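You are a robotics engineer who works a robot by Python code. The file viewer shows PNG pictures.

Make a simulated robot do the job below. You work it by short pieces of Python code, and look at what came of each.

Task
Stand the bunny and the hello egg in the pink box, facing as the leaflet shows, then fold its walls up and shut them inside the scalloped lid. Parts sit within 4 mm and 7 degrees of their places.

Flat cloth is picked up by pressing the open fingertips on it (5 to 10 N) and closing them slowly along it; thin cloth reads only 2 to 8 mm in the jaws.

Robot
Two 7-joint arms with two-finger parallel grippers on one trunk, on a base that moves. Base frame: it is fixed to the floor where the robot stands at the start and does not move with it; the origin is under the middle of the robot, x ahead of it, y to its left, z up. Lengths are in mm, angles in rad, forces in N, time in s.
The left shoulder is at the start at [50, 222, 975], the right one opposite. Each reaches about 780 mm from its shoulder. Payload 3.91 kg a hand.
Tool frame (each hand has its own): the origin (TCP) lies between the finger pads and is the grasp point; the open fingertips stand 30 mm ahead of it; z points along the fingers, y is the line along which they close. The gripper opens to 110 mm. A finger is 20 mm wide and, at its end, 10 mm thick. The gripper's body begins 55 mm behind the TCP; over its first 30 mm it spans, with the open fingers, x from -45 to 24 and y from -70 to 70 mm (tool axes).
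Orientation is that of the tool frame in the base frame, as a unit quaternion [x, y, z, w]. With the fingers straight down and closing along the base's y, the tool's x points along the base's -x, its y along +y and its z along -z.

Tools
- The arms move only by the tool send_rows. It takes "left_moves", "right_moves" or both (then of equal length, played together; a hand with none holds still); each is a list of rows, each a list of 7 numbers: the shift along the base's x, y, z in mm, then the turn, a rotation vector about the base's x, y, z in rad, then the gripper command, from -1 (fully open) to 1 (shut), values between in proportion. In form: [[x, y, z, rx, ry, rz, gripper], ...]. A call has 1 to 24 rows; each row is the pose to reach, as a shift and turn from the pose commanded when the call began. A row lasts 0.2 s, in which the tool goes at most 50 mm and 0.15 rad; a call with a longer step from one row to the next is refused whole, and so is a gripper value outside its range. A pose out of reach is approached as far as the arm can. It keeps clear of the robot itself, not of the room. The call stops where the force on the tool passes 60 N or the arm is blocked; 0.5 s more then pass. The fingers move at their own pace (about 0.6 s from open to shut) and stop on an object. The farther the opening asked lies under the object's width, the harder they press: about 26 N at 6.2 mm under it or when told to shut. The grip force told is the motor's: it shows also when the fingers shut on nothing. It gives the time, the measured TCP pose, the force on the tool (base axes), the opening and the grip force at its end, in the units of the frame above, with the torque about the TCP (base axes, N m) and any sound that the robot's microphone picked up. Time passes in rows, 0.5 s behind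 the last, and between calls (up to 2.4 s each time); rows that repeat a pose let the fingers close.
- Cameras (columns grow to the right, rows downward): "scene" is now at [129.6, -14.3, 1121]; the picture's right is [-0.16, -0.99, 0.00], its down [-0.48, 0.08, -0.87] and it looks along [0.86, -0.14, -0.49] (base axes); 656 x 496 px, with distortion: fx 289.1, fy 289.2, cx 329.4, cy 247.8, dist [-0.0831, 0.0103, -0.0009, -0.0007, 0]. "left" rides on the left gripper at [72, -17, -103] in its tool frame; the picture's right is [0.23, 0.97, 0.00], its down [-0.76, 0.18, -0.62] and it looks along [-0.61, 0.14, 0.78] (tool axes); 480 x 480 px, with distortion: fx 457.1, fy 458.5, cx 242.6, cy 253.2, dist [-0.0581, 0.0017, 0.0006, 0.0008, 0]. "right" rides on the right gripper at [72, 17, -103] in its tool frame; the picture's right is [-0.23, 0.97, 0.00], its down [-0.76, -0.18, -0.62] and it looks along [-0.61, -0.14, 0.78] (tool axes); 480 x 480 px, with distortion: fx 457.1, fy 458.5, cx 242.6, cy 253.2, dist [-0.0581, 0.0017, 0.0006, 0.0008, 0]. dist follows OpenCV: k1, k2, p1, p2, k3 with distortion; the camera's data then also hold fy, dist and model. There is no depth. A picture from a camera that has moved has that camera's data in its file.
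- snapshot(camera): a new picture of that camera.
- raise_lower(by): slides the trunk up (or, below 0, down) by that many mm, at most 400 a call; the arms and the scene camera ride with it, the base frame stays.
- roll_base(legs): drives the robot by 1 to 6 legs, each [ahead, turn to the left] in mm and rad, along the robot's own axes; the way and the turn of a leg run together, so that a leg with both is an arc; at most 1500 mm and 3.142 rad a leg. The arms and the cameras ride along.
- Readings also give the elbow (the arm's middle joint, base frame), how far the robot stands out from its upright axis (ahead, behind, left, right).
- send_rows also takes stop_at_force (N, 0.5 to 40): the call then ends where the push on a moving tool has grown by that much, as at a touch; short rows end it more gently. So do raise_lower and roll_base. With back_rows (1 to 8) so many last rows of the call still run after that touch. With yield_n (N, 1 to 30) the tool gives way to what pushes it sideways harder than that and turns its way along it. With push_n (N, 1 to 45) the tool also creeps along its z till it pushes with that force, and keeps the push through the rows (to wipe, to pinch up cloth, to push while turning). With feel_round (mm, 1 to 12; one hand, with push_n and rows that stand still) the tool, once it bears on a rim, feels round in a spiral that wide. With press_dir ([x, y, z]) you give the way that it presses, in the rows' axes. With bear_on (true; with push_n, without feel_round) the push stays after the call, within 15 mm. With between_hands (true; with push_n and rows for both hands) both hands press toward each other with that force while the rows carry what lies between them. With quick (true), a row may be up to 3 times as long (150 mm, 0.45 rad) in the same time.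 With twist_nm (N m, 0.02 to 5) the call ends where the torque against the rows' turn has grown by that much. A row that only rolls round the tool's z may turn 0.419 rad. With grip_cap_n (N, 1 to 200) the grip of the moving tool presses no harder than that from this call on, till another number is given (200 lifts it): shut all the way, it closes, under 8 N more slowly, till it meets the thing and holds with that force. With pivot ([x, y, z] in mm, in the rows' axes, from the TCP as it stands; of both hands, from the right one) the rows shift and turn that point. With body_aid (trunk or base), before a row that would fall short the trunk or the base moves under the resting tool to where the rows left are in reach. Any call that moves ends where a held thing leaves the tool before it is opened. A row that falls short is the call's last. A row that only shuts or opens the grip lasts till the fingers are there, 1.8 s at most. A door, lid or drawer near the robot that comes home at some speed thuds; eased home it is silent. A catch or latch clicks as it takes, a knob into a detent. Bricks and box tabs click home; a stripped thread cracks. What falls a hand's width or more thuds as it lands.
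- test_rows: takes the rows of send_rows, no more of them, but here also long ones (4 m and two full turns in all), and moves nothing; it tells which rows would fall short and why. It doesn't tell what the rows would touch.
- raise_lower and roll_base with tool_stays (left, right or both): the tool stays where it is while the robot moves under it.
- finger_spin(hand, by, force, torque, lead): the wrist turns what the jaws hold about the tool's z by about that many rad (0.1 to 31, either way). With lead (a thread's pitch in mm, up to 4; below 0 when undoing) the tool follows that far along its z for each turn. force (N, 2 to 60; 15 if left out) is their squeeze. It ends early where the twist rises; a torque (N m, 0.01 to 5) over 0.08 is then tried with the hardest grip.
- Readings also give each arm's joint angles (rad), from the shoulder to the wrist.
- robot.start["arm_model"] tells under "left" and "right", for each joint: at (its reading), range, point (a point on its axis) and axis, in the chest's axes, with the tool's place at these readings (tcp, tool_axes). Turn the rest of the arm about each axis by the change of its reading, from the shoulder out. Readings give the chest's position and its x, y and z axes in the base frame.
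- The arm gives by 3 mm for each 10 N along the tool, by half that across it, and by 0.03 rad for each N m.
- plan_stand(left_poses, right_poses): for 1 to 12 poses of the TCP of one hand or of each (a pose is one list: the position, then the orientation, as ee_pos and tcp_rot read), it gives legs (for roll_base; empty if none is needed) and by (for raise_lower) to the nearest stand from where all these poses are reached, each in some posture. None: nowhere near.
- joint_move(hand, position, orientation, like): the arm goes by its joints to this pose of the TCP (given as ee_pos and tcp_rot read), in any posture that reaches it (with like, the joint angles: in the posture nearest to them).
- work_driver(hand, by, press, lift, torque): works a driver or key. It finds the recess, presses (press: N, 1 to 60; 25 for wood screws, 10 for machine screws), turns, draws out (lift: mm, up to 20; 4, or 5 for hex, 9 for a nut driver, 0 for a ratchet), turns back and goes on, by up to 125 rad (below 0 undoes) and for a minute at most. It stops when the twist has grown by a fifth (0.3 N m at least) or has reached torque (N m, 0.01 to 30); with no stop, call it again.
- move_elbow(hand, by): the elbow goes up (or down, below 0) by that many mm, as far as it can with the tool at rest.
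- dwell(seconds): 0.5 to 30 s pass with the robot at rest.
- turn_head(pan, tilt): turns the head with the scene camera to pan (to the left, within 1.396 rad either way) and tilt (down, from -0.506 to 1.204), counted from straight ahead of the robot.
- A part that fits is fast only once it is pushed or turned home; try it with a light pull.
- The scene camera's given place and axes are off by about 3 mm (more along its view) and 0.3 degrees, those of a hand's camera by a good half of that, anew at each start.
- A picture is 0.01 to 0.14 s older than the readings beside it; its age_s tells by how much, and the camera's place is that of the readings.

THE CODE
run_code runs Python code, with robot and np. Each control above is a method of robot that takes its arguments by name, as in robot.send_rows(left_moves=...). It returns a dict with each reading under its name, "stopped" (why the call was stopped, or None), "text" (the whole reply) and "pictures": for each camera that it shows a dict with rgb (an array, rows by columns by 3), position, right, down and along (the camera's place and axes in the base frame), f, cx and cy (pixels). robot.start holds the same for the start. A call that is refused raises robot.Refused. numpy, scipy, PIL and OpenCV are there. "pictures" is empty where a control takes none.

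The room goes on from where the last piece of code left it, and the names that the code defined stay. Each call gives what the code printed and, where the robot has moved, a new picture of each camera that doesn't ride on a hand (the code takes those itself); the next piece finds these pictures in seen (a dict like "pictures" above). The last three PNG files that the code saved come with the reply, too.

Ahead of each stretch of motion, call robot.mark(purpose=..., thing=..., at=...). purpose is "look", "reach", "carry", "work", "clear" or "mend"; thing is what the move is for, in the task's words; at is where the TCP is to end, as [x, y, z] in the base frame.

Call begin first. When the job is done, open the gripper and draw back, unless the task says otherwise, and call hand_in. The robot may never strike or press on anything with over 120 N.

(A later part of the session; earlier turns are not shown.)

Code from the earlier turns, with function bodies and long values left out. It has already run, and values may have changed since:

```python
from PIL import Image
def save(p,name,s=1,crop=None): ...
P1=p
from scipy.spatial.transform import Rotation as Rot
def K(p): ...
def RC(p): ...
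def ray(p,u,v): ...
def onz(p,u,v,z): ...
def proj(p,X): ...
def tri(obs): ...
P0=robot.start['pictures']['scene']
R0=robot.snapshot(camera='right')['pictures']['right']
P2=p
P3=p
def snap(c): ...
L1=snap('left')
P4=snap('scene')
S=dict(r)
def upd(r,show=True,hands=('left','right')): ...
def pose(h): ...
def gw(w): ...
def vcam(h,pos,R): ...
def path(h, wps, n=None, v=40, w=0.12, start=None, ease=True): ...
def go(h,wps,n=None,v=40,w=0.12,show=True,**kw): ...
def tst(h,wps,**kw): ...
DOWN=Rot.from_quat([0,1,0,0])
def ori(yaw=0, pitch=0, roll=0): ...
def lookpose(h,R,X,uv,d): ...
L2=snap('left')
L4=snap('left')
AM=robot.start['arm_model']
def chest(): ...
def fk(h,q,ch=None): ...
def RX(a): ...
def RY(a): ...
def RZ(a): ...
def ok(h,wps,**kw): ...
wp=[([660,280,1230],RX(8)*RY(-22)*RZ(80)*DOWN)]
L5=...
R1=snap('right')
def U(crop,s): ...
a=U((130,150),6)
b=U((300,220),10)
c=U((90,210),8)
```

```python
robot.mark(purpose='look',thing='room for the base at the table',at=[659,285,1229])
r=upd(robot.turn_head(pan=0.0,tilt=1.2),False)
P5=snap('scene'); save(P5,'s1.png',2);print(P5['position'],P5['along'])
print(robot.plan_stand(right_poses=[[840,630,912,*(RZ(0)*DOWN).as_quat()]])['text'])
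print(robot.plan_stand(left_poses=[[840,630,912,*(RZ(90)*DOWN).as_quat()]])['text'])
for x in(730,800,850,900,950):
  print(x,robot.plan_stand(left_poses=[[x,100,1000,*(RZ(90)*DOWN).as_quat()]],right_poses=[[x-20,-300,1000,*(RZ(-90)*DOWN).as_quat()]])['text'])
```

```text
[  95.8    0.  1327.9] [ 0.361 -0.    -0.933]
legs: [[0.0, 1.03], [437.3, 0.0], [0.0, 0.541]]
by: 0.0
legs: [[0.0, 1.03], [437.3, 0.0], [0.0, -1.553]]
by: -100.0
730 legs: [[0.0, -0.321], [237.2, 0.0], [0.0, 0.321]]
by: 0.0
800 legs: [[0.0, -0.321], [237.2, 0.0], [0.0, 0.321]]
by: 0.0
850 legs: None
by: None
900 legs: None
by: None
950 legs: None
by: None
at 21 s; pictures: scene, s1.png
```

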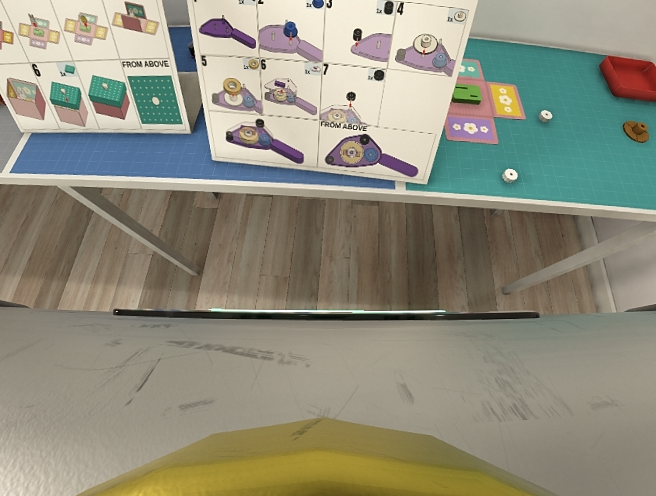

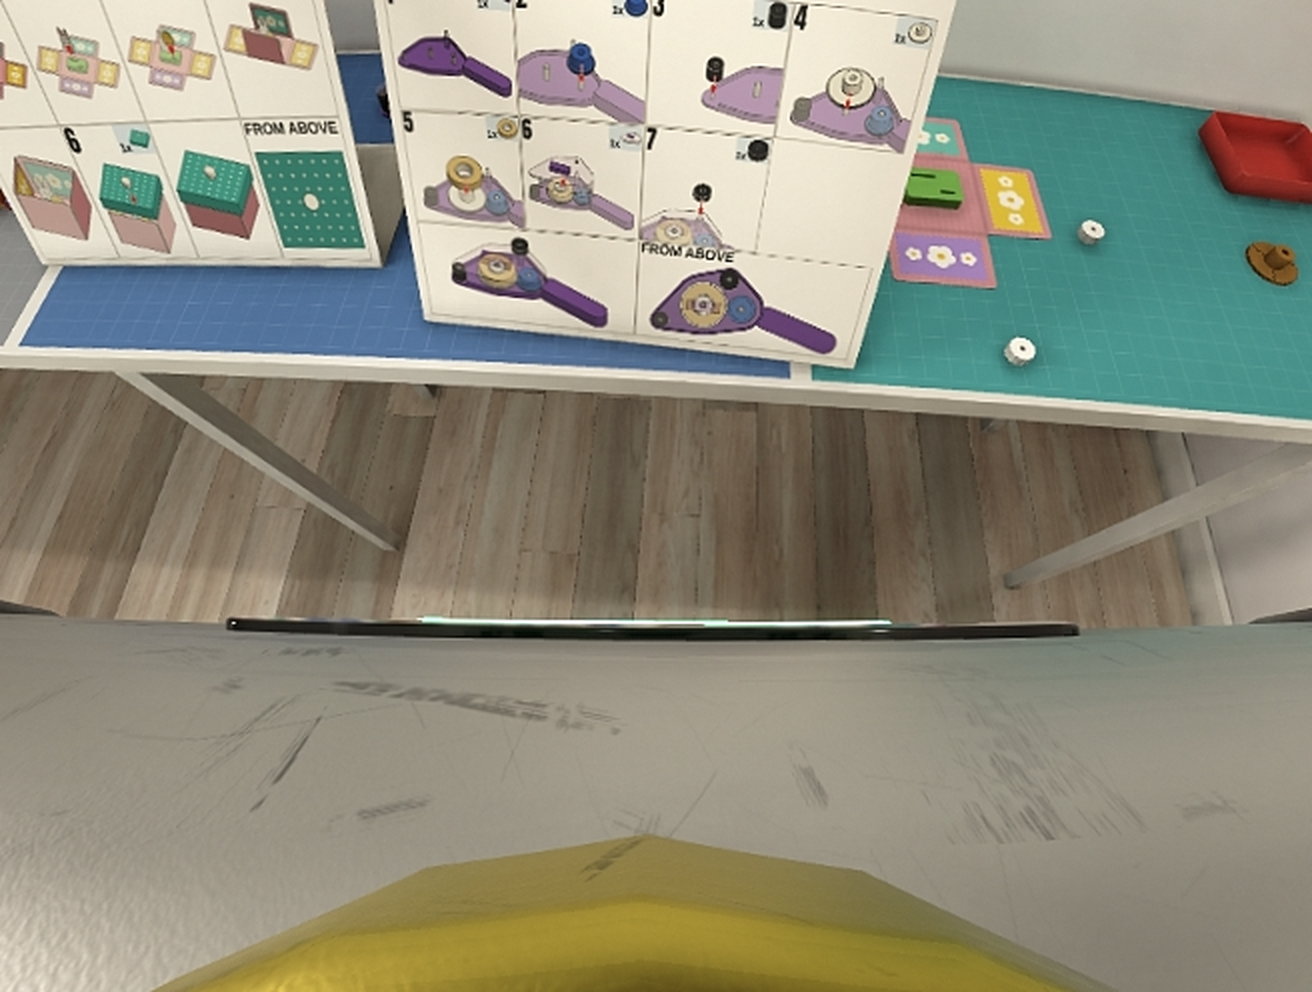

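```python
from scipy.optimize import least_squares
def swivel(pts):
    s,e,w=pts[1],pts[3],pts[5];d=(w-s)/np.linalg.norm(w-s)
    up=np.array([0,0,1.])-d*d[2];up/=np.linalg.norm(up);lf=np.cross(up,d)
    return np.degrees(np.arctan2((e-s)@lf,(e-s)@up))   # 0 up, +90 elbow to the left
for q in([2.176,0.469,-1.417,1.477,-1.026,2.011,-1.967],[1.831,1.133,-1.866,1.333,-1.702,0.974,-2.698],[2.171,-0.096,-1.995,0.271,-0.951,2.011,-3.007],S['left_joint angles']):
    print(swivel(fk('left',q)[2]))
print(swivel(fk('right',S['right_joint angles'])[2]))
def mkch(x,y,hd,z=1236): return np.array([x,y,z],float),RZ(hd).as_matrix()
def ik(h,p,R,sw,ch=None,q0=None):
    lo,hi=np.array(AM[h]['range']).T
    def f(q):
        o=fk(h,q,ch)
        return np.r_[o[0]-p,200*Rot.from_matrix(o[1]@R.as_matrix().T).as_rotvec(),0.05*(swivel(o[2])-sw)]
    best=None
    for qq in([q0] if q0 is not None else [])+[[1.8,0.6,-2,1.2,-1,1.2,0],[1.8,0.6,-2,1.2,-1,1.2,-2],[1.8,0.6,-2,1.2,-1,1.2,2],[1,0.6,-1,1.2,-1.5,1.2,0]]:
        s=least_squares(f,np.clip(qq,lo+1e-3,hi-1e-3),bounds=(lo,hi),max_nfev=60)
        if best is None or s.cost<best.cost-1e-6: best=s
        if best.cost<0.01: break
    return best.x,np.linalg.norm(best.fun[:6])
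LEAF={'TR':[np.array(v,float) for v in([408,-184,860],[463,233,860],[558,-203,1123])],'B':[np.array(v,float) for v in([533,291,860],[545,705,860],[685,282,1123])]}
def dleaf(X):
    X=np.atleast_2d(X);out=[]
    for o,a_,b_ in LEAF.values():
        e1=a_-o;e2=b_-o;l1=np.linalg.norm(e1);l2=np.linalg.norm(e2);e1=e1/l1;e2=e2/l2
        c_=o+np.clip((X-o)@e1,0,l1)[:,None]*e1+np.clip((X-o)@e2,0,l2)[:,None]*e2
        out.append(np.linalg.norm(X-c_,axis=1).min())
    return min(out)-5
def handpts(w=110):
    P=[[x,y,z] for x in(-45,-10,28) for y in(-72,0,72) for z in(-55,-85,-115)]
    P+=[[x,y,z] for x in(50,98) for y in(-40,40) for z in(-85,-130)]
    P+=[[x,s*(w/2+t),z] for x in(-10,10) for s in(-1,1) for t,z in((10,30),(16,-10),(22,-55))]
    return np.array(P,float)
def clr(h,q,ch=None,w=40):
    t,R,pts,_=fk(h,q,ch);seg=lambda i,j:pts[i]+np.linspace(0,1,25)[:,None]*(pts[j]-pts[i])
    return dict(upper=round(dleaf(seg(1,3))-52),fore=round(dleaf(seg(3,5))-42),wrist=round(dleaf(seg(5,6))-45),hand=round(dleaf(t+handpts(w)@R.T)),sw=round(swivel(pts)))
for st in[(200,420,75),(225,375,90),(210,400,62)]:
  for sw in(0,-30,-60,-90):
    ch=mkch(*st);q,e=ik('right',[840,630,912],RZ(-82)*DOWN,sw,ch);print(st,q.round(2),round(e,1),clr('right',q,ch))
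for st in[(190,-300,-4),(200,-200,-4),(190,-300,-25)]:
 for p in([730,98,925],[680,30,912]):
  for sw in(0,30,60,90):
    ch=mkch(*st);q,e=ik('left',p,RZ(87)*DOWN,sw,ch);print(st,p,q.round(2),round(e,1),clr('left',q,ch))
```

```text
86.2044285457643
83.56604864538497
58.05456208441081
57.91708783893887
-79.98359702394329
(200, 420, 75) [ 1.97  1.35 -2.57  1.33 -1.31  1.01 -0.54] 0.1 {'upper': 68, 'fore': 58, 'wrist': 97, 'hand': 103, 'sw': -59}
(200, 420, 75) [ 1.97  1.35 -2.57  1.33 -1.31  1.01 -0.54] 0.0 {'upper': 68, 'fore': 58, 'wrist': 96, 'hand': 103, 'sw': -59}
(200, 420, 75) [ 1.93  1.36 -2.51  1.33 -1.33  1.03 -0.54] 0.0 {'upper': 65, 'fore': 57, 'wrist': 96, 'hand': 103, 'sw': -60}
(200, 420, 75) [ 0.34  1.34 -0.52  1.33 -1.75  1.35 -0.53] 0.0 {'upper': -7, 'fore': 6, 'wrist': 96, 'hand': 103, 'sw': -90}
(225, 375, 90) [-0.8   2.2  -0.67  1.46 -0.    0.53 -1.23] 0.0 {'upper': 142, 'fore': 67, 'wrist': 96, 'hand': 103, 'sw': 0}
(225, 375, 90) [-0.35  1.93 -0.67  1.46 -0.86  0.68 -0.66] 0.0 {'upper': 118, 'fore': 74, 'wrist': 96, 'hand': 103, 'sw': -30}
(225, 375, 90) [ 0.92  1.73 -1.51  1.46 -1.39  1.   -0.46] 0.0 {'upper': 70, 'fore': 67, 'wrist': 96, 'hand': 103, 'sw': -60}
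(225, 375, 90) [ 2.29  1.91 -2.46  1.46 -1.77  1.36 -0.46] 0.0 {'upper': -3, 'fore': 16, 'wrist': 96, 'hand': 103, 'sw': -90}
(210, 400, 62) [ 1.78  0.82 -2.57  1.1  -0.96  0.94 -0.63] 0.0 {'upper': 81, 'fore': 57, 'wrist': 96, 'hand': 103, 'sw': -43}
(210, 400, 62) [ 1.78  0.82 -2.57  1.1  -0.96  0.94 -0.63] 0.0 {'upper': 81, 'fore': 57, 'wrist': 96, 'hand': 103, 'sw': -43}
(210, 400, 62) [ 1.62  0.93 -2.19  1.1  -1.26  1.08 -0.55] 0.0 {'upper': 54, 'fore': 50, 'wrist': 96, 'hand': 103, 'sw': -60}
(210, 400, 62) [ 1.16  0.98 -1.36  1.1  -1.71  1.35 -0.52] 0.0 {'upper': -6, 'fore': 7, 'wrist': 96, 'hand': 103, 'sw': -90}
(190, -300, -4) [730, 98, 925] [ 1.8   0.78 -2.57  1.09 -0.94  0.96 -1.53] 0.0 {'upper': 127, 'fore': 17, 'wrist': 81, 'hand': 85, 'sw': 43}
(190, -300, -4) [730, 98, 925] [ 1.8   0.78 -2.57  1.09 -0.94  0.96 -1.53] 0.0 {'upper': 127, 'fore': 17, 'wrist': 81, 'hand': 85, 'sw': 43}
(190, -300, -4) [730, 98, 925] [ 1.65  0.89 -2.2   1.09 -1.24  1.1  -1.45] 0.0 {'upper': 117, 'fore': 2, 'wrist': 81, 'hand': 85, 'sw': 60}
(190, -300, -4) [730, 98, 925] [ 1.22  0.95 -1.4   1.09 -1.7   1.37 -1.42] 0.0 {'upper': 100, 'fore': -28, 'wrist': 81, 'hand': 85, 'sw': 90}
(190, -300, -4) [680, 30, 912] [ 1.88  0.83 -2.57  1.48 -1.21  0.86 -1.15] 0.0 {'upper': 148, 'fore': -5, 'wrist': 43, 'hand': 56, 'sw': 48}
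(190, -300, -4) [680, 30, 912] [ 1.88  0.83 -2.57  1.48 -1.21  0.86 -1.15] 0.0 {'upper': 148, 'fore': -5, 'wrist': 43, 'hand': 56, 'sw': 48}
(190, -300, -4) [680, 30, 912] [ 1.74  0.94 -2.3   1.48 -1.39  1.   -1.1 ] 0.0 {'upper': 137, 'fore': -15, 'wrist': 43, 'hand': 56, 'sw': 60}
(190, -300, -4) [680, 30, 912] [ 1.13  1.03 -1.39  1.48 -1.78  1.36 -1.1 ] 0.0 {'upper': 118, 'fore': -45, 'wrist': 43, 'hand': 56, 'sw': 90}
(200, -200, -4) [730, 98, 925] [ 1.86  0.66 -2.57  1.32 -1.04  0.89 -1.2 ] 0.0 {'upper': 134, 'fore': 27, 'wrist': 81, 'hand': 85, 'sw': 44}
(200, -200, -4) [730, 98, 925] [ 1.86  0.66 -2.57  1.32 -1.04  0.89 -1.2 ] 0.0 {'upper': 134, 'fore': 27, 'wrist': 81, 'hand': 85, 'sw': 44}
(200, -200, -4) [730, 98, 925] [ 1.71  0.79 -2.24  1.32 -1.31  1.05 -1.12] 0.0 {'upper': 115, 'fore': 11, 'wrist': 81, 'hand': 85, 'sw': 60}
(200, -200, -4) [730, 98, 925] [ 1.26  0.88 -1.48  1.32 -1.73  1.37 -1.1 ] 0.0 {'upper': 87, 'fore': -26, 'wrist': 81, 'hand': 85, 'sw': 90}
(200, -200, -4) [680, 30, 912] [ 1.9   0.62 -2.57  1.6  -1.23  0.79 -0.84] 0.0 {'upper': 140, 'fore': 6, 'wrist': 43, 'hand': 56, 'sw': 45}
(200, -200, -4) [680, 30, 912] [ 1.9   0.62 -2.57  1.6  -1.23  0.79 -0.84] 0.0 {'upper': 140, 'fore': 6, 'wrist': 43, 'hand': 56, 'sw': 45}
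(200, -200, -4) [680, 30, 912] [ 1.74  0.76 -2.28  1.6  -1.45  0.98 -0.79] 0.0 {'upper': 116, 'fore': -6, 'wrist': 43, 'hand': 56, 'sw': 60}
(200, -200, -4) [680, 30, 912] [ 1.22  0.88 -1.52  1.6  -1.8   1.36 -0.81] 0.0 {'upper': 86, 'fore': -42, 'wrist': 43, 'hand': 56, 'sw': 90}
(190, -300, -25) [730, 98, 925] [-0.91  2.32 -0.52  1.41  0.    0.59 -2.12] 0.0 {'upper': 147, 'fore': 60, 'wrist': 81, 'hand': 85, 'sw': 0}
(190, -300, -25) [730, 98, 925] [-0.68  2.02 -0.3   1.41 -0.81  0.73 -1.61] 0.0 {'upper': 150, 'fore': 41, 'wrist': 81, 'hand': 85, 'sw': 30}
(190, -300, -25) [730, 98, 925] [-0.4   1.69 -0.17  1.41 -1.34  1.03 -1.4 ] 0.0 {'upper': 123, 'fore': 11, 'wrist': 81, 'hand': 85, 'sw': 60}
(190, -300, -25) [730, 98, 925] [ 2.17  1.59 -2.57  1.41 -1.52  1.18 -1.37] 0.0 {'upper': 113, 'fore': -4, 'wrist': 81, 'hand': 85, 'sw': 73}
(190, -300, -25) [680, 30, 912] [-0.83  2.4  -0.49  1.76 -0.17  0.34 -1.89] 0.0 {'upper': 161, 'fore': 30, 'wrist': 43, 'hand': 56, 'sw': 3}
(190, -300, -25) [680, 30, 912] [-0.59  2.08 -0.37  1.76 -1.08  0.56 -1.21] 0.0 {'upper': 164, 'fore': 17, 'wrist': 43, 'hand': 56, 'sw': 30}
(190, -300, -25) [680, 30, 912] [ 0.09  1.69 -0.66  1.76 -1.55  0.99 -1.05] 0.0 {'upper': 136, 'fore': -12, 'wrist': 43, 'hand': 56, 'sw': 62}
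(190, -300, -25) [680, 30, 912] [ 2.19  1.71 -2.57  1.76 -1.73  1.22 -1.07] 0.0 {'upper': 125, 'fore': -33, 'wrist': 43, 'hand': 56, 'sw': 79}
at 21 s; pictures: none, as the robot has not moved
```

```python
for st in[(200,-230,50),(200,-190,50),(200,-200,65),(210,-120,30)]:
 for p in([730,98,925],[680,30,912],[730,98,1010],[675,-297,925],[668,-160,881],[510,-300,881],[810,-320,881],[650,-460,881]):
  out=[]
  for sw in(-60,-88):
    ch=mkch(*st);q,e=ik('right',p,RZ(-93)*DOWN,sw,ch,q0=[1.3,0.8,-1.5,1.4,-1.6,1.3,-0.5]);out+=[round(e,1),tuple(clr('right',q,ch).values())]
  print(st,p,q.round(2),out)
qd=list((RZ(-93)*DOWN).as_quat())
for P in([[800,100,1000],[800,-750,1000]],[[900,-50,1000],[900,-650,1000]],[[1000,-300,1000]]):
  print(robot.plan_stand(right_poses=[p+qd for p in P])['text'])
```

```text
(200, -230, 50) [730, 98, 925] [ 1.37  0.34 -1.62  0.79 -1.63  1.36 -0.18] [np.float64(0.0), (46, 65, 81, 86, -60), np.float64(0.0), (17, 51, 81, 86, -88)]
(200, -230, 50) [680, 30, 912] [ 1.32  0.63 -1.63  1.38 -1.73  1.33  0.13] [np.float64(0.0), (79, 46, 43, 57, -60), np.float64(0.0), (51, 46, 43, 57, -88)]
(200, -230, 50) [730, 98, 1010] [ 1.52  0.4  -1.61  0.91 -1.57  1.5  -0.13] [np.float64(0.0), (82, 105, 83, 52, -60), np.float64(0.0), (51, 90, 83, 52, -88)]
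(200, -230, 50) [675, -297, 925] [ 2.14  1.88 -2.5   2.2  -1.94  1.37 -0.21] [np.float64(0.0), (176, 103, 100, 99, -60), np.float64(0.0), (176, 103, 100, 99, -88)]
(200, -230, 50) [668, -160, 881] [ 0.84  1.21 -1.29  1.97 -1.97  1.29  0.13] [np.float64(0.0), (139, 67, 66, 84, -60), np.float64(0.0), (139, 69, 66, 84, -88)]
(200, -230, 50) [510, -300, 881] [-0.32  1.51 -0.68  2.51 -2.45  1.1   0.52] [np.float64(16.7), (170, 49, 46, -3, -64), np.float64(16.7), (170, 49, 46, -3, -66)]
(200, -230, 50) [810, -320, 881] [-0.28  1.31 -0.01  1.58 -1.83  1.28 -0.63] [np.float64(0.0), (169, 219, 233, 232, -63), np.float64(0.0), (168, 218, 233, 232, -88)]
(200, -230, 50) [650, -460, 881] [ 1.88  2.45 -2.26  2.11 -2.04  1.3  -0.83] [np.float64(0.0), (176, 231, 228, 187, -60), np.float64(0.0), (176, 231, 228, 187, -88)]
(200, -190, 50) [730, 98, 925] [ 1.36  0.52 -1.61  1.06 -1.66  1.35 -0.09] [np.float64(0.0), (58, 79, 81, 86, -60), np.float64(0.0), (22, 74, 81, 86, -88)]
(200, -190, 50) [680, 30, 912] [ 1.3   0.77 -1.62  1.54 -1.77  1.33  0.16] [np.float64(0.0), (76, 46, 43, 57, -60), np.float64(0.0), (43, 46, 43, 57, -88)]
(200, -190, 50) [730, 98, 1010] [ 1.52  0.56 -1.61  1.15 -1.58  1.49 -0.05] [np.float64(0.0), (87, 105, 83, 52, -60), np.float64(0.0), (52, 105, 83, 52, -88)]
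(200, -190, 50) [675, -297, 925] [ 1.96  2.01 -2.32  2.21 -1.94  1.37 -0.35] [np.float64(0.0), (156, 103, 100, 99, -60), np.float64(0.0), (155, 103, 100, 99, -88)]
(200, -190, 50) [668, -160, 881] [ 0.47  1.3  -0.93  2.04 -2.    1.3   0.06] [np.float64(0.0), (123, 66, 66, 84, -60), np.float64(0.0), (121, 66, 66, 84, -88)]
(200, -190, 50) [510, -300, 881] [ 1.49  1.82 -2.57  2.51 -2.48  1.    0.31] [np.float64(19.3), (149, 55, 52, 2, -41), np.float64(19.4), (154, 55, 52, 2, -56)]
(200, -190, 50) [810, -320, 881] [ 2.05  1.66 -2.57  1.58 -1.63  1.06 -0.69] [np.float64(0.0), (146, 210, 233, 232, -60), np.float64(0.0), (146, 210, 233, 232, -70)]
(200, -190, 50) [650, -460, 881] [ 1.87  2.53 -2.2   2.04 -2.    1.3  -0.99] [np.float64(0.0), (156, 231, 228, 187, -60), np.float64(0.0), (156, 231, 228, 187, -88)]
(200, -200, 65) [730, 98, 925] [ 1.26  0.95 -1.5   1.37 -1.71  1.35  0.04] [np.float64(0.0), (65, 84, 81, 86, -60), np.float64(0.0), (28, 84, 81, 86, -88)]
(200, -200, 65) [680, 30, 912] [ 1.08  1.15 -1.4   1.77 -1.82  1.34  0.24] [np.float64(0.0), (73, 46, 43, 57, -60), np.float64(0.0), (37, 46, 43, 57, -88)]
(200, -200, 65) [730, 98, 1010] [ 1.5   1.   -1.59  1.45 -1.6   1.49  0.07] [np.float64(0.0), (87, 105, 83, 52, -60), np.float64(0.0), (52, 105, 83, 52, -88)]
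(200, -200, 65) [675, -297, 925] [ 1.78  2.46 -2.12  2.27 -1.97  1.37 -0.5 ] [np.float64(0.0), (125, 103, 100, 99, -60), np.float64(0.0), (124, 103, 100, 99, -88)]
(200, -200, 65) [668, -160, 881] [ 1.99  1.84 -2.57  2.17 -2.02  1.17  0.1 ] [np.float64(0.0), (99, 66, 66, 84, -60), np.float64(0.0), (96, 65, 66, 84, -78)]
(200, -200, 65) [510, -300, 881] [ 1.19  2.11 -2.57  2.51 -2.75  0.73  0.45] [np.float64(22.5), (123, 66, 63, 10, -25), np.float64(22.5), (123, 66, 63, 10, -25)]
(200, -200, 65) [810, -320, 881] [ 2.    2.2  -2.24  1.65 -1.85  1.29 -0.81] [np.float64(0.0), (116, 204, 233, 232, -60), np.float64(0.0), (112, 197, 233, 232, -88)]
(200, -200, 65) [650, -460, 881] [ 1.28  2.57 -2.26  1.99 -1.7   0.7  -0.99] [np.float64(0.0), (125, 230, 228, 187, -46), np.float64(0.1), (125, 230, 228, 187, -46)]
(210, -120, 30) [730, 98, 925] [ 1.38  0.16 -1.67  0.9  -1.64  1.35 -0.24] [np.float64(0.0), (50, 60, 81, 86, -60), np.float64(0.0), (12, 40, 81, 86, -88)]
(210, -120, 30) [680, 30, 912] [ 1.35  0.45 -1.69  1.44 -1.74  1.33  0.03] [np.float64(0.0), (72, 44, 43, 57, -60), np.float64(0.0), (32, 46, 43, 57, -88)]
(210, -120, 30) [730, 98, 1010] [ 1.53  0.21 -1.62  1.01 -1.57  1.49 -0.19] [np.float64(0.0), (86, 103, 83, 52, -60), np.float64(0.0), (46, 79, 83, 52, -88)]
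(210, -120, 30) [675, -297, 925] [-0.09  1.4  -0.24  2.07 -1.88  1.36 -0.45] [np.float64(0.0), (177, 103, 100, 99, -73), np.float64(0.0), (176, 103, 100, 99, -88)]
(210, -120, 30) [668, -160, 881] [ 1.07  1.05 -1.53  1.92 -1.95  1.29 -0.08] [np.float64(0.0), (130, 59, 66, 84, -60), np.float64(0.0), (129, 57, 66, 84, -88)]
(210, -120, 30) [510, -300, 881] [ 1.64  1.63 -2.57  2.51 -2.39  1.08  0.1 ] [np.float64(0.0), (180, 55, 52, 5, -60), np.float64(0.0), (181, 55, 52, 5, -65)]
(210, -120, 30) [810, -320, 881] [ 0.8   1.2  -1.09  1.38 -1.78  1.28 -0.85] [np.float64(0.0), (153, 194, 233, 232, -60), np.float64(0.0), (151, 192, 233, 232, -88)]
(210, -120, 30) [650, -460, 881] [ 2.07  2.09 -2.41  1.9  -1.94  1.29 -1.03] [np.float64(0.0), (183, 231, 228, 187, -60), np.float64(0.0), (183, 231, 228, 187, -88)]
legs: None
by: None
legs: None
by: None
legs: None
by: None
at 21 s; pictures: scene
```

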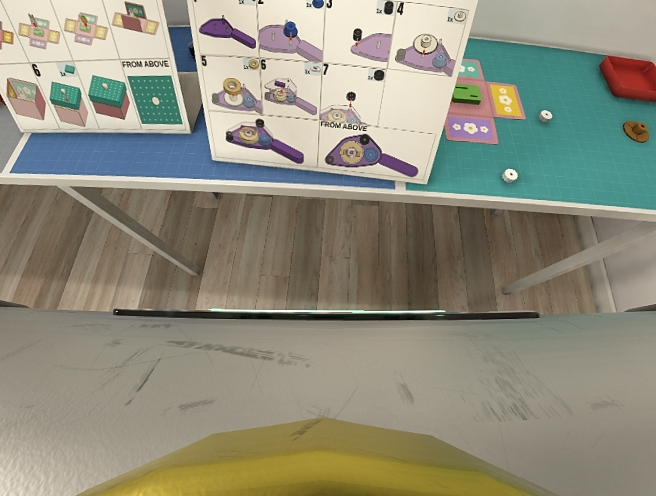

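```python
def stand(**kw):
    r=robot.plan_stand(**kw)
    if r['legs'] is None: return None
    x,y,hd=S['robot x, y, heading']
    for a_,t_ in r['legs']:
        x+=a_*np.cos(hd+t_/2);y+=a_*np.sin(hd+t_/2);hd+=t_
    return round(x),round(y),round(np.degrees(hd)),r['by'],'gap',round(406+0.07*y-x)
for y in(-250,-175,-100,-25,50,125,200):
    print(y,stand(right_poses=[[800,y+420,1000]+qd,[800,y-420,1000]+qd]),stand(right_poses=[[1000,y,1000]+qd]))
print([onz(P5,*uv,849).round() for uv in[(640,209),(400,193),(100,179)]],[onz(P5,*uv,0).round() for uv in[(198,275),(504,294)]])
```

```text
-250 None None
-175 None None
-100 None None
-25 None None
50 None None
125 None None
200 (225, 152, 90, 0.0, 'gap', 192) (225, 152, 90, 0.0, 'gap', 192)
[array([ 367., -651.,  849.]), array([ 395., -137.,  849.]), array([434., 478., 849.])] [array([468., 635.,   0.]), array([ 372., -837.,    0.])]
at 21 s; pictures: scene
```

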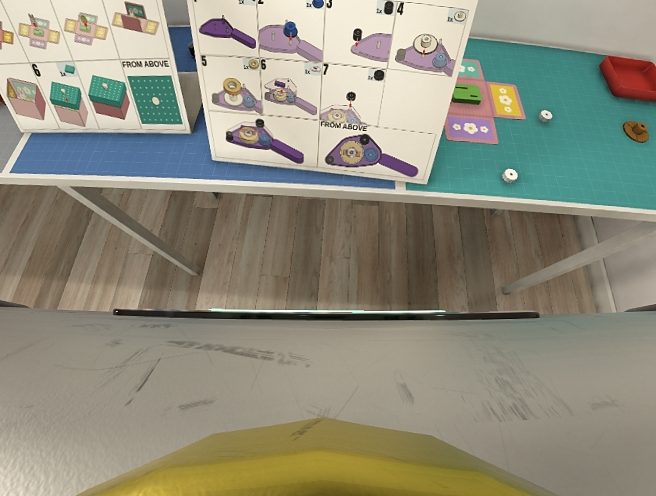

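```python
wp=[([330,230,1290],RZ(70)*DOWN)]
if ok('left',wp):
    robot.mark(purpose='clear',thing='left hand clear of wall and leaflets',at=[330,230,1290])
    go('left',wp)
    def legs_to(x,y,hd):
        x0,y0,h0=S['robot x, y, heading'];a_=np.arctan2(y-y0,x-x0)
        return [[0,float(a_-h0)],[float(np.hypot(x-x0,y-y0)),0],[0,float(np.radians(hd)-a_)]]
    robot.mark(purpose='reach',thing='bunny',at=[492,-80,1372])
    r=upd(robot.roll_base(legs=legs_to(168,-190,55)));print(S['robot x, y, heading'],S['chest position'])
    r=upd(robot.turn_head(pan=-1.05,tilt=0.75),False)
    P6=snap('scene');save(P6,'s.png',2);R2=snap('right');save(R2,'r.png',2)
```

```text
t 23.7 stopped: None ["left joints allow a turn about the tool's z of: [2.094, -4.189]"]
  left [329.5, 231.9, 1286.9] [-0.575, 0.818, 0.0, 0.004] F [-0.7, -0.6, 0.7] T [0.06, 0.01, 0.0] w 109.7 g 0.1
t 32.0 stopped: None []
  left [192.1, 202.1, 1286.8] [0.87, -0.494, -0.003, -0.002] F [-0.2, 0.2, 0.0] T [-0.03, 0.05, -0.01] w 109.7 g 0.1
  right [493.3, -114.4, 1371.6] [-0.427, 0.904, 0.0, 0.0] F [-0.1, 0.1, -0.6] T [0.0, -0.02, -0.04] w 110.4 g 0.1
[163.3, -199.9, 0.882] [162.2, -199.5, 1233.8]
at 34 s; pictures: scene, s.png, r.png
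```

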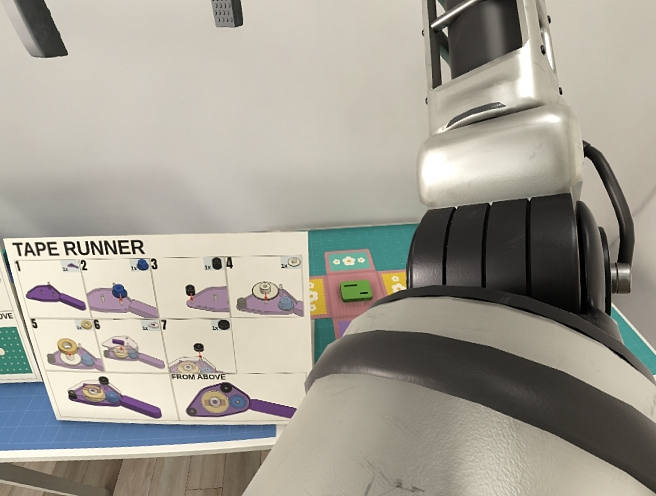

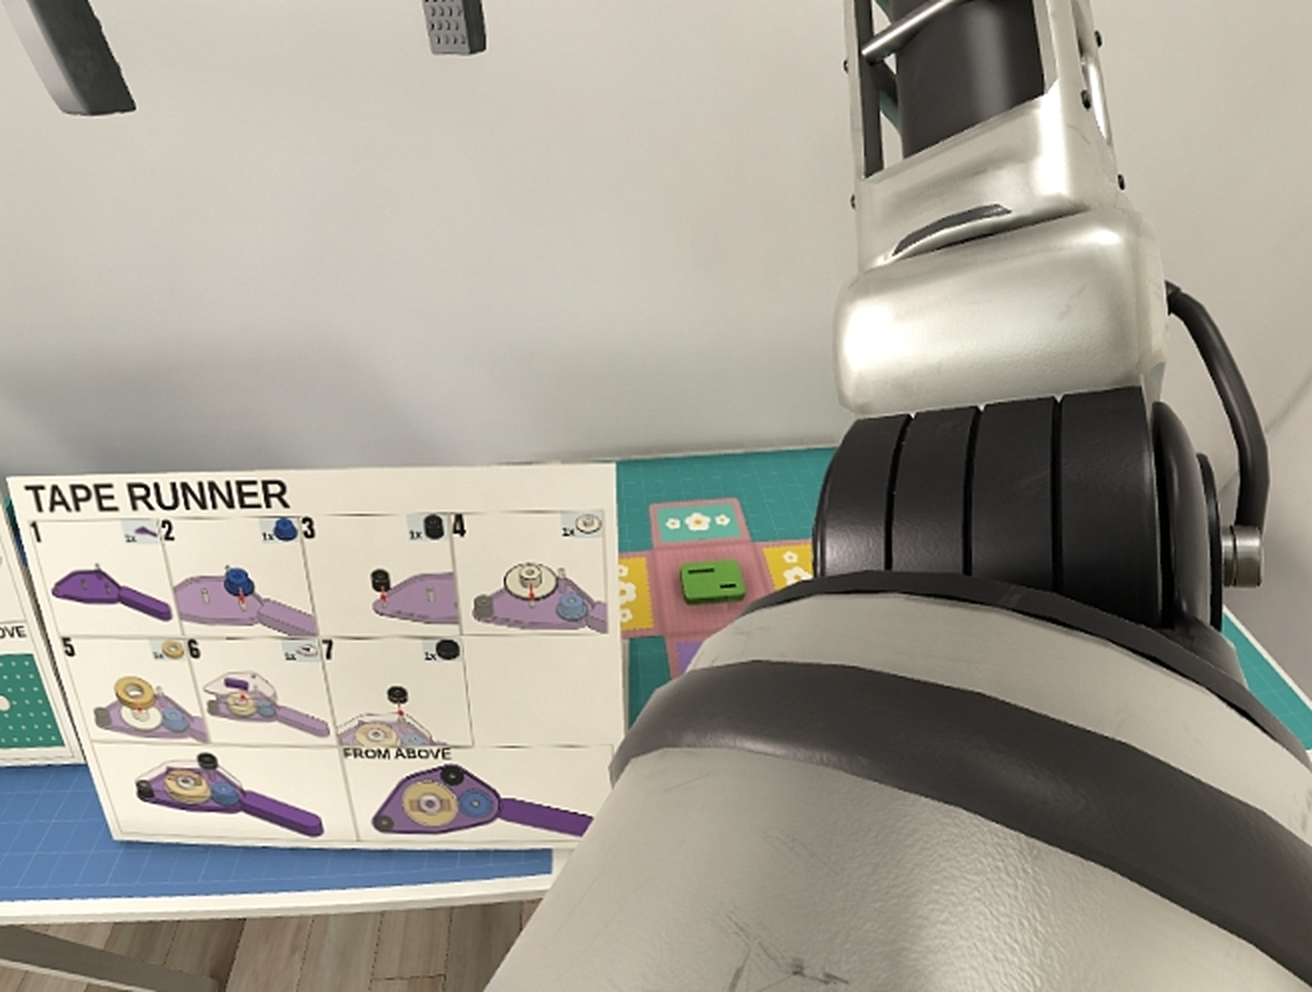

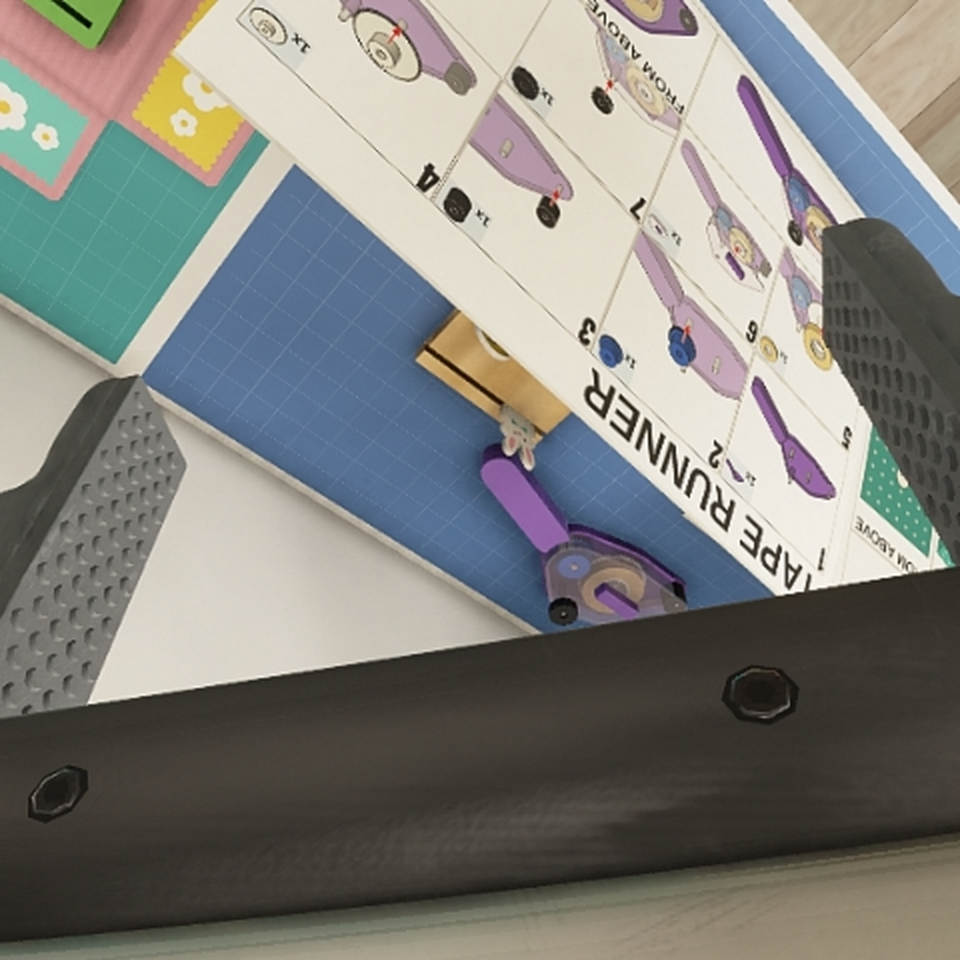

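```python
print('bunny nose',tri([(R2,259,218),(L4,150+583/6-.5,80+367/6-.5)]),'rack corner',tri([(R2,208,179),(L4,179.5,140)]))
def st(h='right',w=None):
    q=S[h+'_joint angles'];print('  q',q,'elbow',S[h+'_elbow'],clr(h,q,w=S[h+'_gripper_width']),'chest z',S['chest position'][2])
wp=[([715,85,1130],RZ(-93.5)*DOWN,gw(70))]
if ok('right',wp,w=0.135):
    robot.mark(purpose='reach',thing='bunny',at=[730,98,925])
    go('right',wp,w=0.135);st()
    R3=snap('right');save(R3,'r.png',2)
```

```text
bunny nose (array([728.5,  97.8, 898. ]), [1.2, 1.2]) rack corner (array([738.4,   6.3, 866.8]), [0.9, 0.9])
t 38.2 stopped: None ["right joints allow a turn about the tool's z of: [3.316, -2.793]"]
  right [713.2, 84.5, 1133.2] [0.729, 0.685, 0.0, 0.001] F [-0.1, -0.7, 0.5] T [0.0, 0.01, -0.01] w 70.2 g 0.2
  q [2.03, 0.475, -2.196, 1.045, -1.019, 1.459, -0.218] elbow [618.0, -187.1, 1345.2] {'upper': 126, 'fore': 180, 'wrist': 135, 'hand': 63, 'sw': -59} chest z 1233.8
at 38 s; pictures: scene, r.png
```

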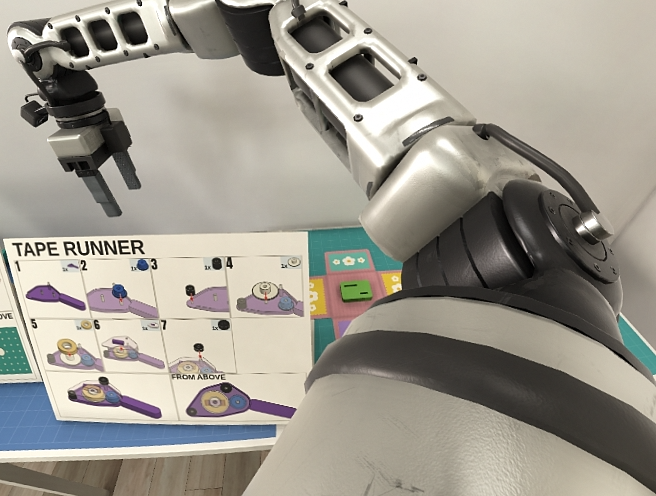

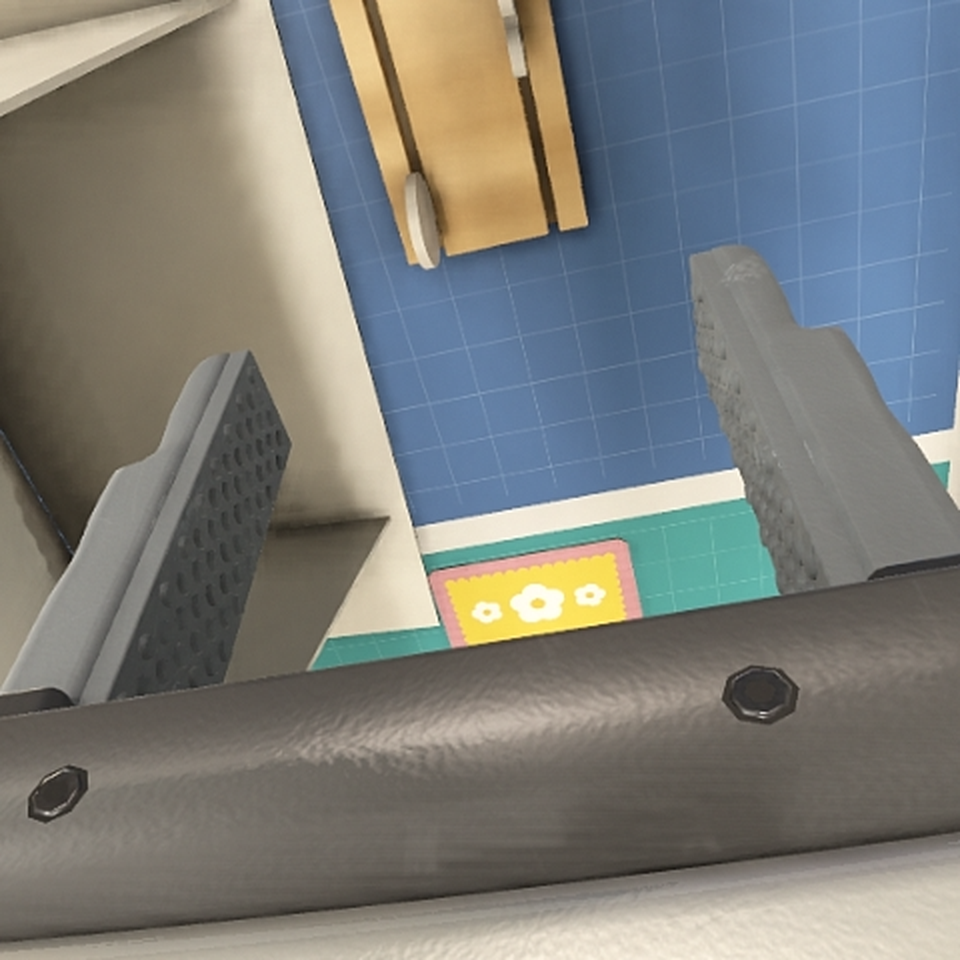

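```python
print('rack corner',tri([(R2,208,179),(L4,179.5,140),(R3,294,112)]))
g=[onz(R3,u/2,v/2,866) for u,v in[(520,0),(553,228),(370,0),(412,165)]];print(g,np.degrees(np.arctan2(g[0][0]-g[1][0],g[0][1]-g[1][1])),np.degrees(np.arctan2(g[2][0]-g[3][0],g[2][1]-g[3][1])))
wp=[([729,98,1000],RZ(-93.5)*DOWN,gw(45))]
if ok('right',wp):
    go('right',wp);st()
    R4=snap('right');save(R4,'r.png',2)
```

```text
rack corner (array([735.8,   6. , 871.4]), [1.1, 1.6, 0.7])
[array([730.484,  93.448, 866.   ]), array([720.718,   6.019, 866.   ]), array([678.243, 109.345, 866.   ]), array([672.941,  47.908, 866.   ])] 6.373637398308132 4.933034758955025
t 39.6 stopped: None ["right joints allow a turn about the tool's z of: [3.316, -2.793]"]
  right [730.5, 100.0, 998.8] [0.729, 0.685, 0.0, 0.0] F [-0.3, 0.1, -0.2] T [-0.01, 0.0, 0.0] w 44.8 g 0.0
  q [1.721, 0.435, -2.147, 0.908, -1.131, 1.267, -0.262] elbow [627.6, -158.0, 1265.5] {'upper': 76, 'fore': 94, 'wrist': 83, 'hand': 55, 'sw': -60} chest z 1233.7
at 40 s; pictures: scene, r.png
```

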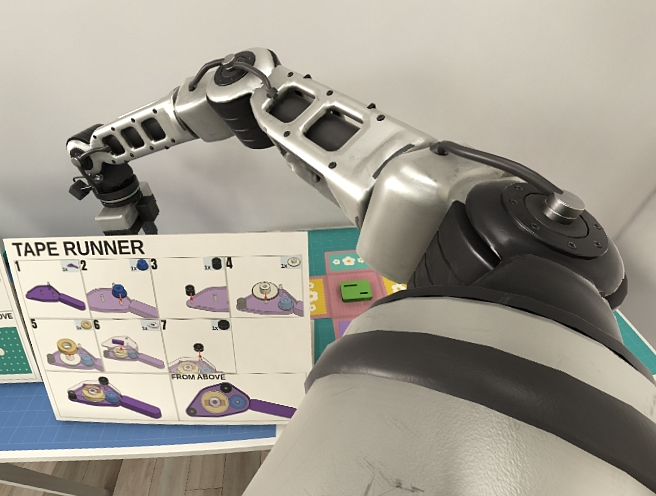

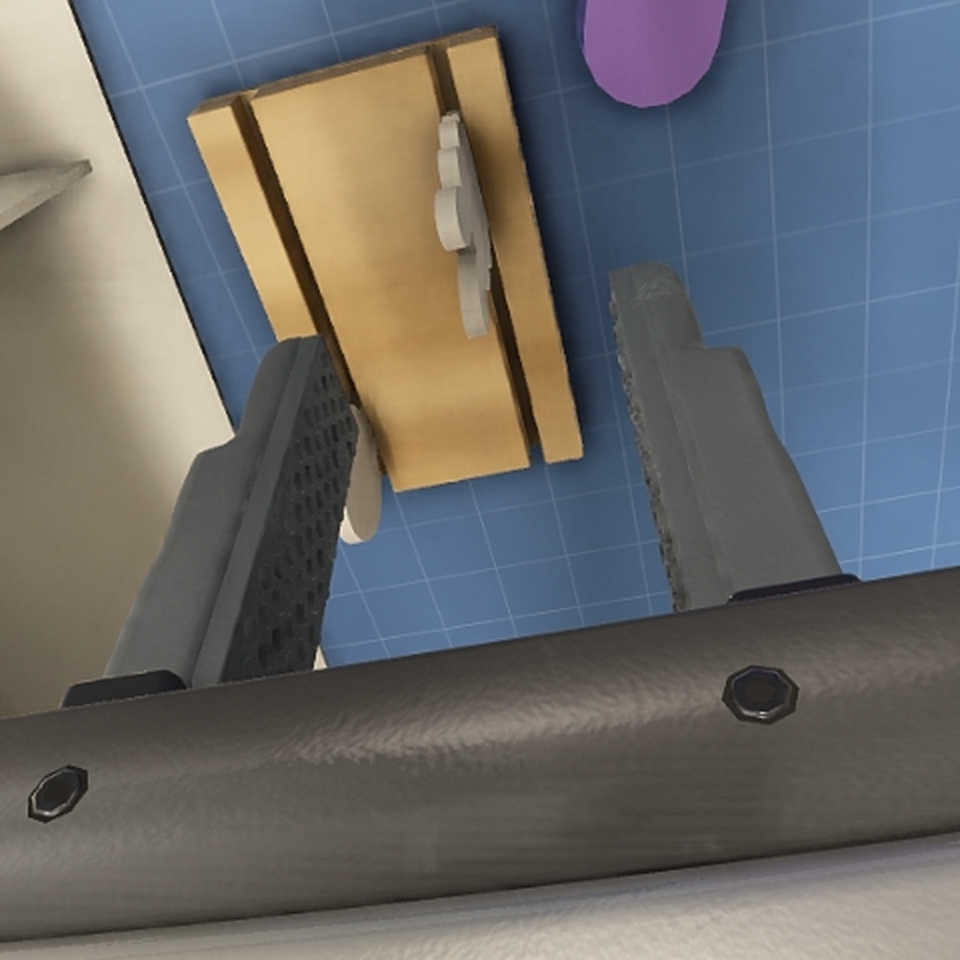

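```python
from PIL import ImageDraw
def ov(p,name,polys=(),pts=(),s=4,crop=(0,0,480,480),grid=0):
    im=Image.fromarray(np.asarray(p['rgb']).astype(np.uint8)).crop(crop);im=im.resize((int(im.width*s),int(im.height*s)),Image.LANCZOS);d=ImageDraw.Draw(im)
    f=lambda X:[tuple(x) for x in (proj(p,X)+0.5-crop[:2])*s]
    for P in polys: d.line(f(P),fill=(255,0,0),width=1)
    for P in pts:
        (u,v),=f(P);d.line([(u-5,v),(u+5,v)],fill=(255,0,255));d.line([(u,v-5),(u,v+5)],fill=(255,0,255))
    im.save(name)
def snapn(c,n=4):
    L=[snap(c) for i in range(n)];p=dict(L[-1]);p['rgb']=np.mean([x['rgb'] for x in L],0).astype(np.uint8)
    if c!='scene': p['tp'],p['tR']=pose(c);p['w']=S[c+'_gripper_width']
    return p
R4=snapn('right')
tp,tR=pose('right');w=S['right_gripper_width']
print(tR.inv().apply(R4['position']-tp),RC(R4)@tR.as_matrix())
F=lambda s,w=w:[[10,s*w/2,-20],[10,s*w/2,30],[-10,s*w/2,30],[-10,s*w/2,-20]]
ov(R4,'a.png',[tp+tR.apply(F(1)),tp+tR.apply(F(-1))],s=5,crop=(100,40,380,320))
for nm,o in dict(c1=[(R3,294,112),(R4,291.5,227.5)],c2=[(R3,274,116.5),(R4,264.5,232.5)],c3=[(R3,223.5,128),(R4,197.5,246)],ear=[(R3,260,37.5),(R4,238.5,167.5)],egg=[(R3,215.5,134),(R4,178,271)]).items(): print(nm,tri(o))
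save(R3,'b.png',6,(180,0,310,150))
```

```text
[  71.601   17.081 -102.1  ] [[-0.227  0.974 -0.   ]
 [-0.762 -0.178 -0.623]
 [-0.606 -0.141  0.783]]
c1 (array([734.6,   5.8, 871.1]), [0.5, 0.5])
c2 (array([717.8,   6.8, 871.1]), [0.6, 0.6])
c3 (array([675. ,  10.2, 873.2]), [0.6, 0.6])
ear (array([724.9,  83.5, 929.3]), [0.7, 0.7])
egg (array([673.2,  23.9, 912.4]), [1.9, 1.9])
at 40 s; pictures: a.png, b.png
```

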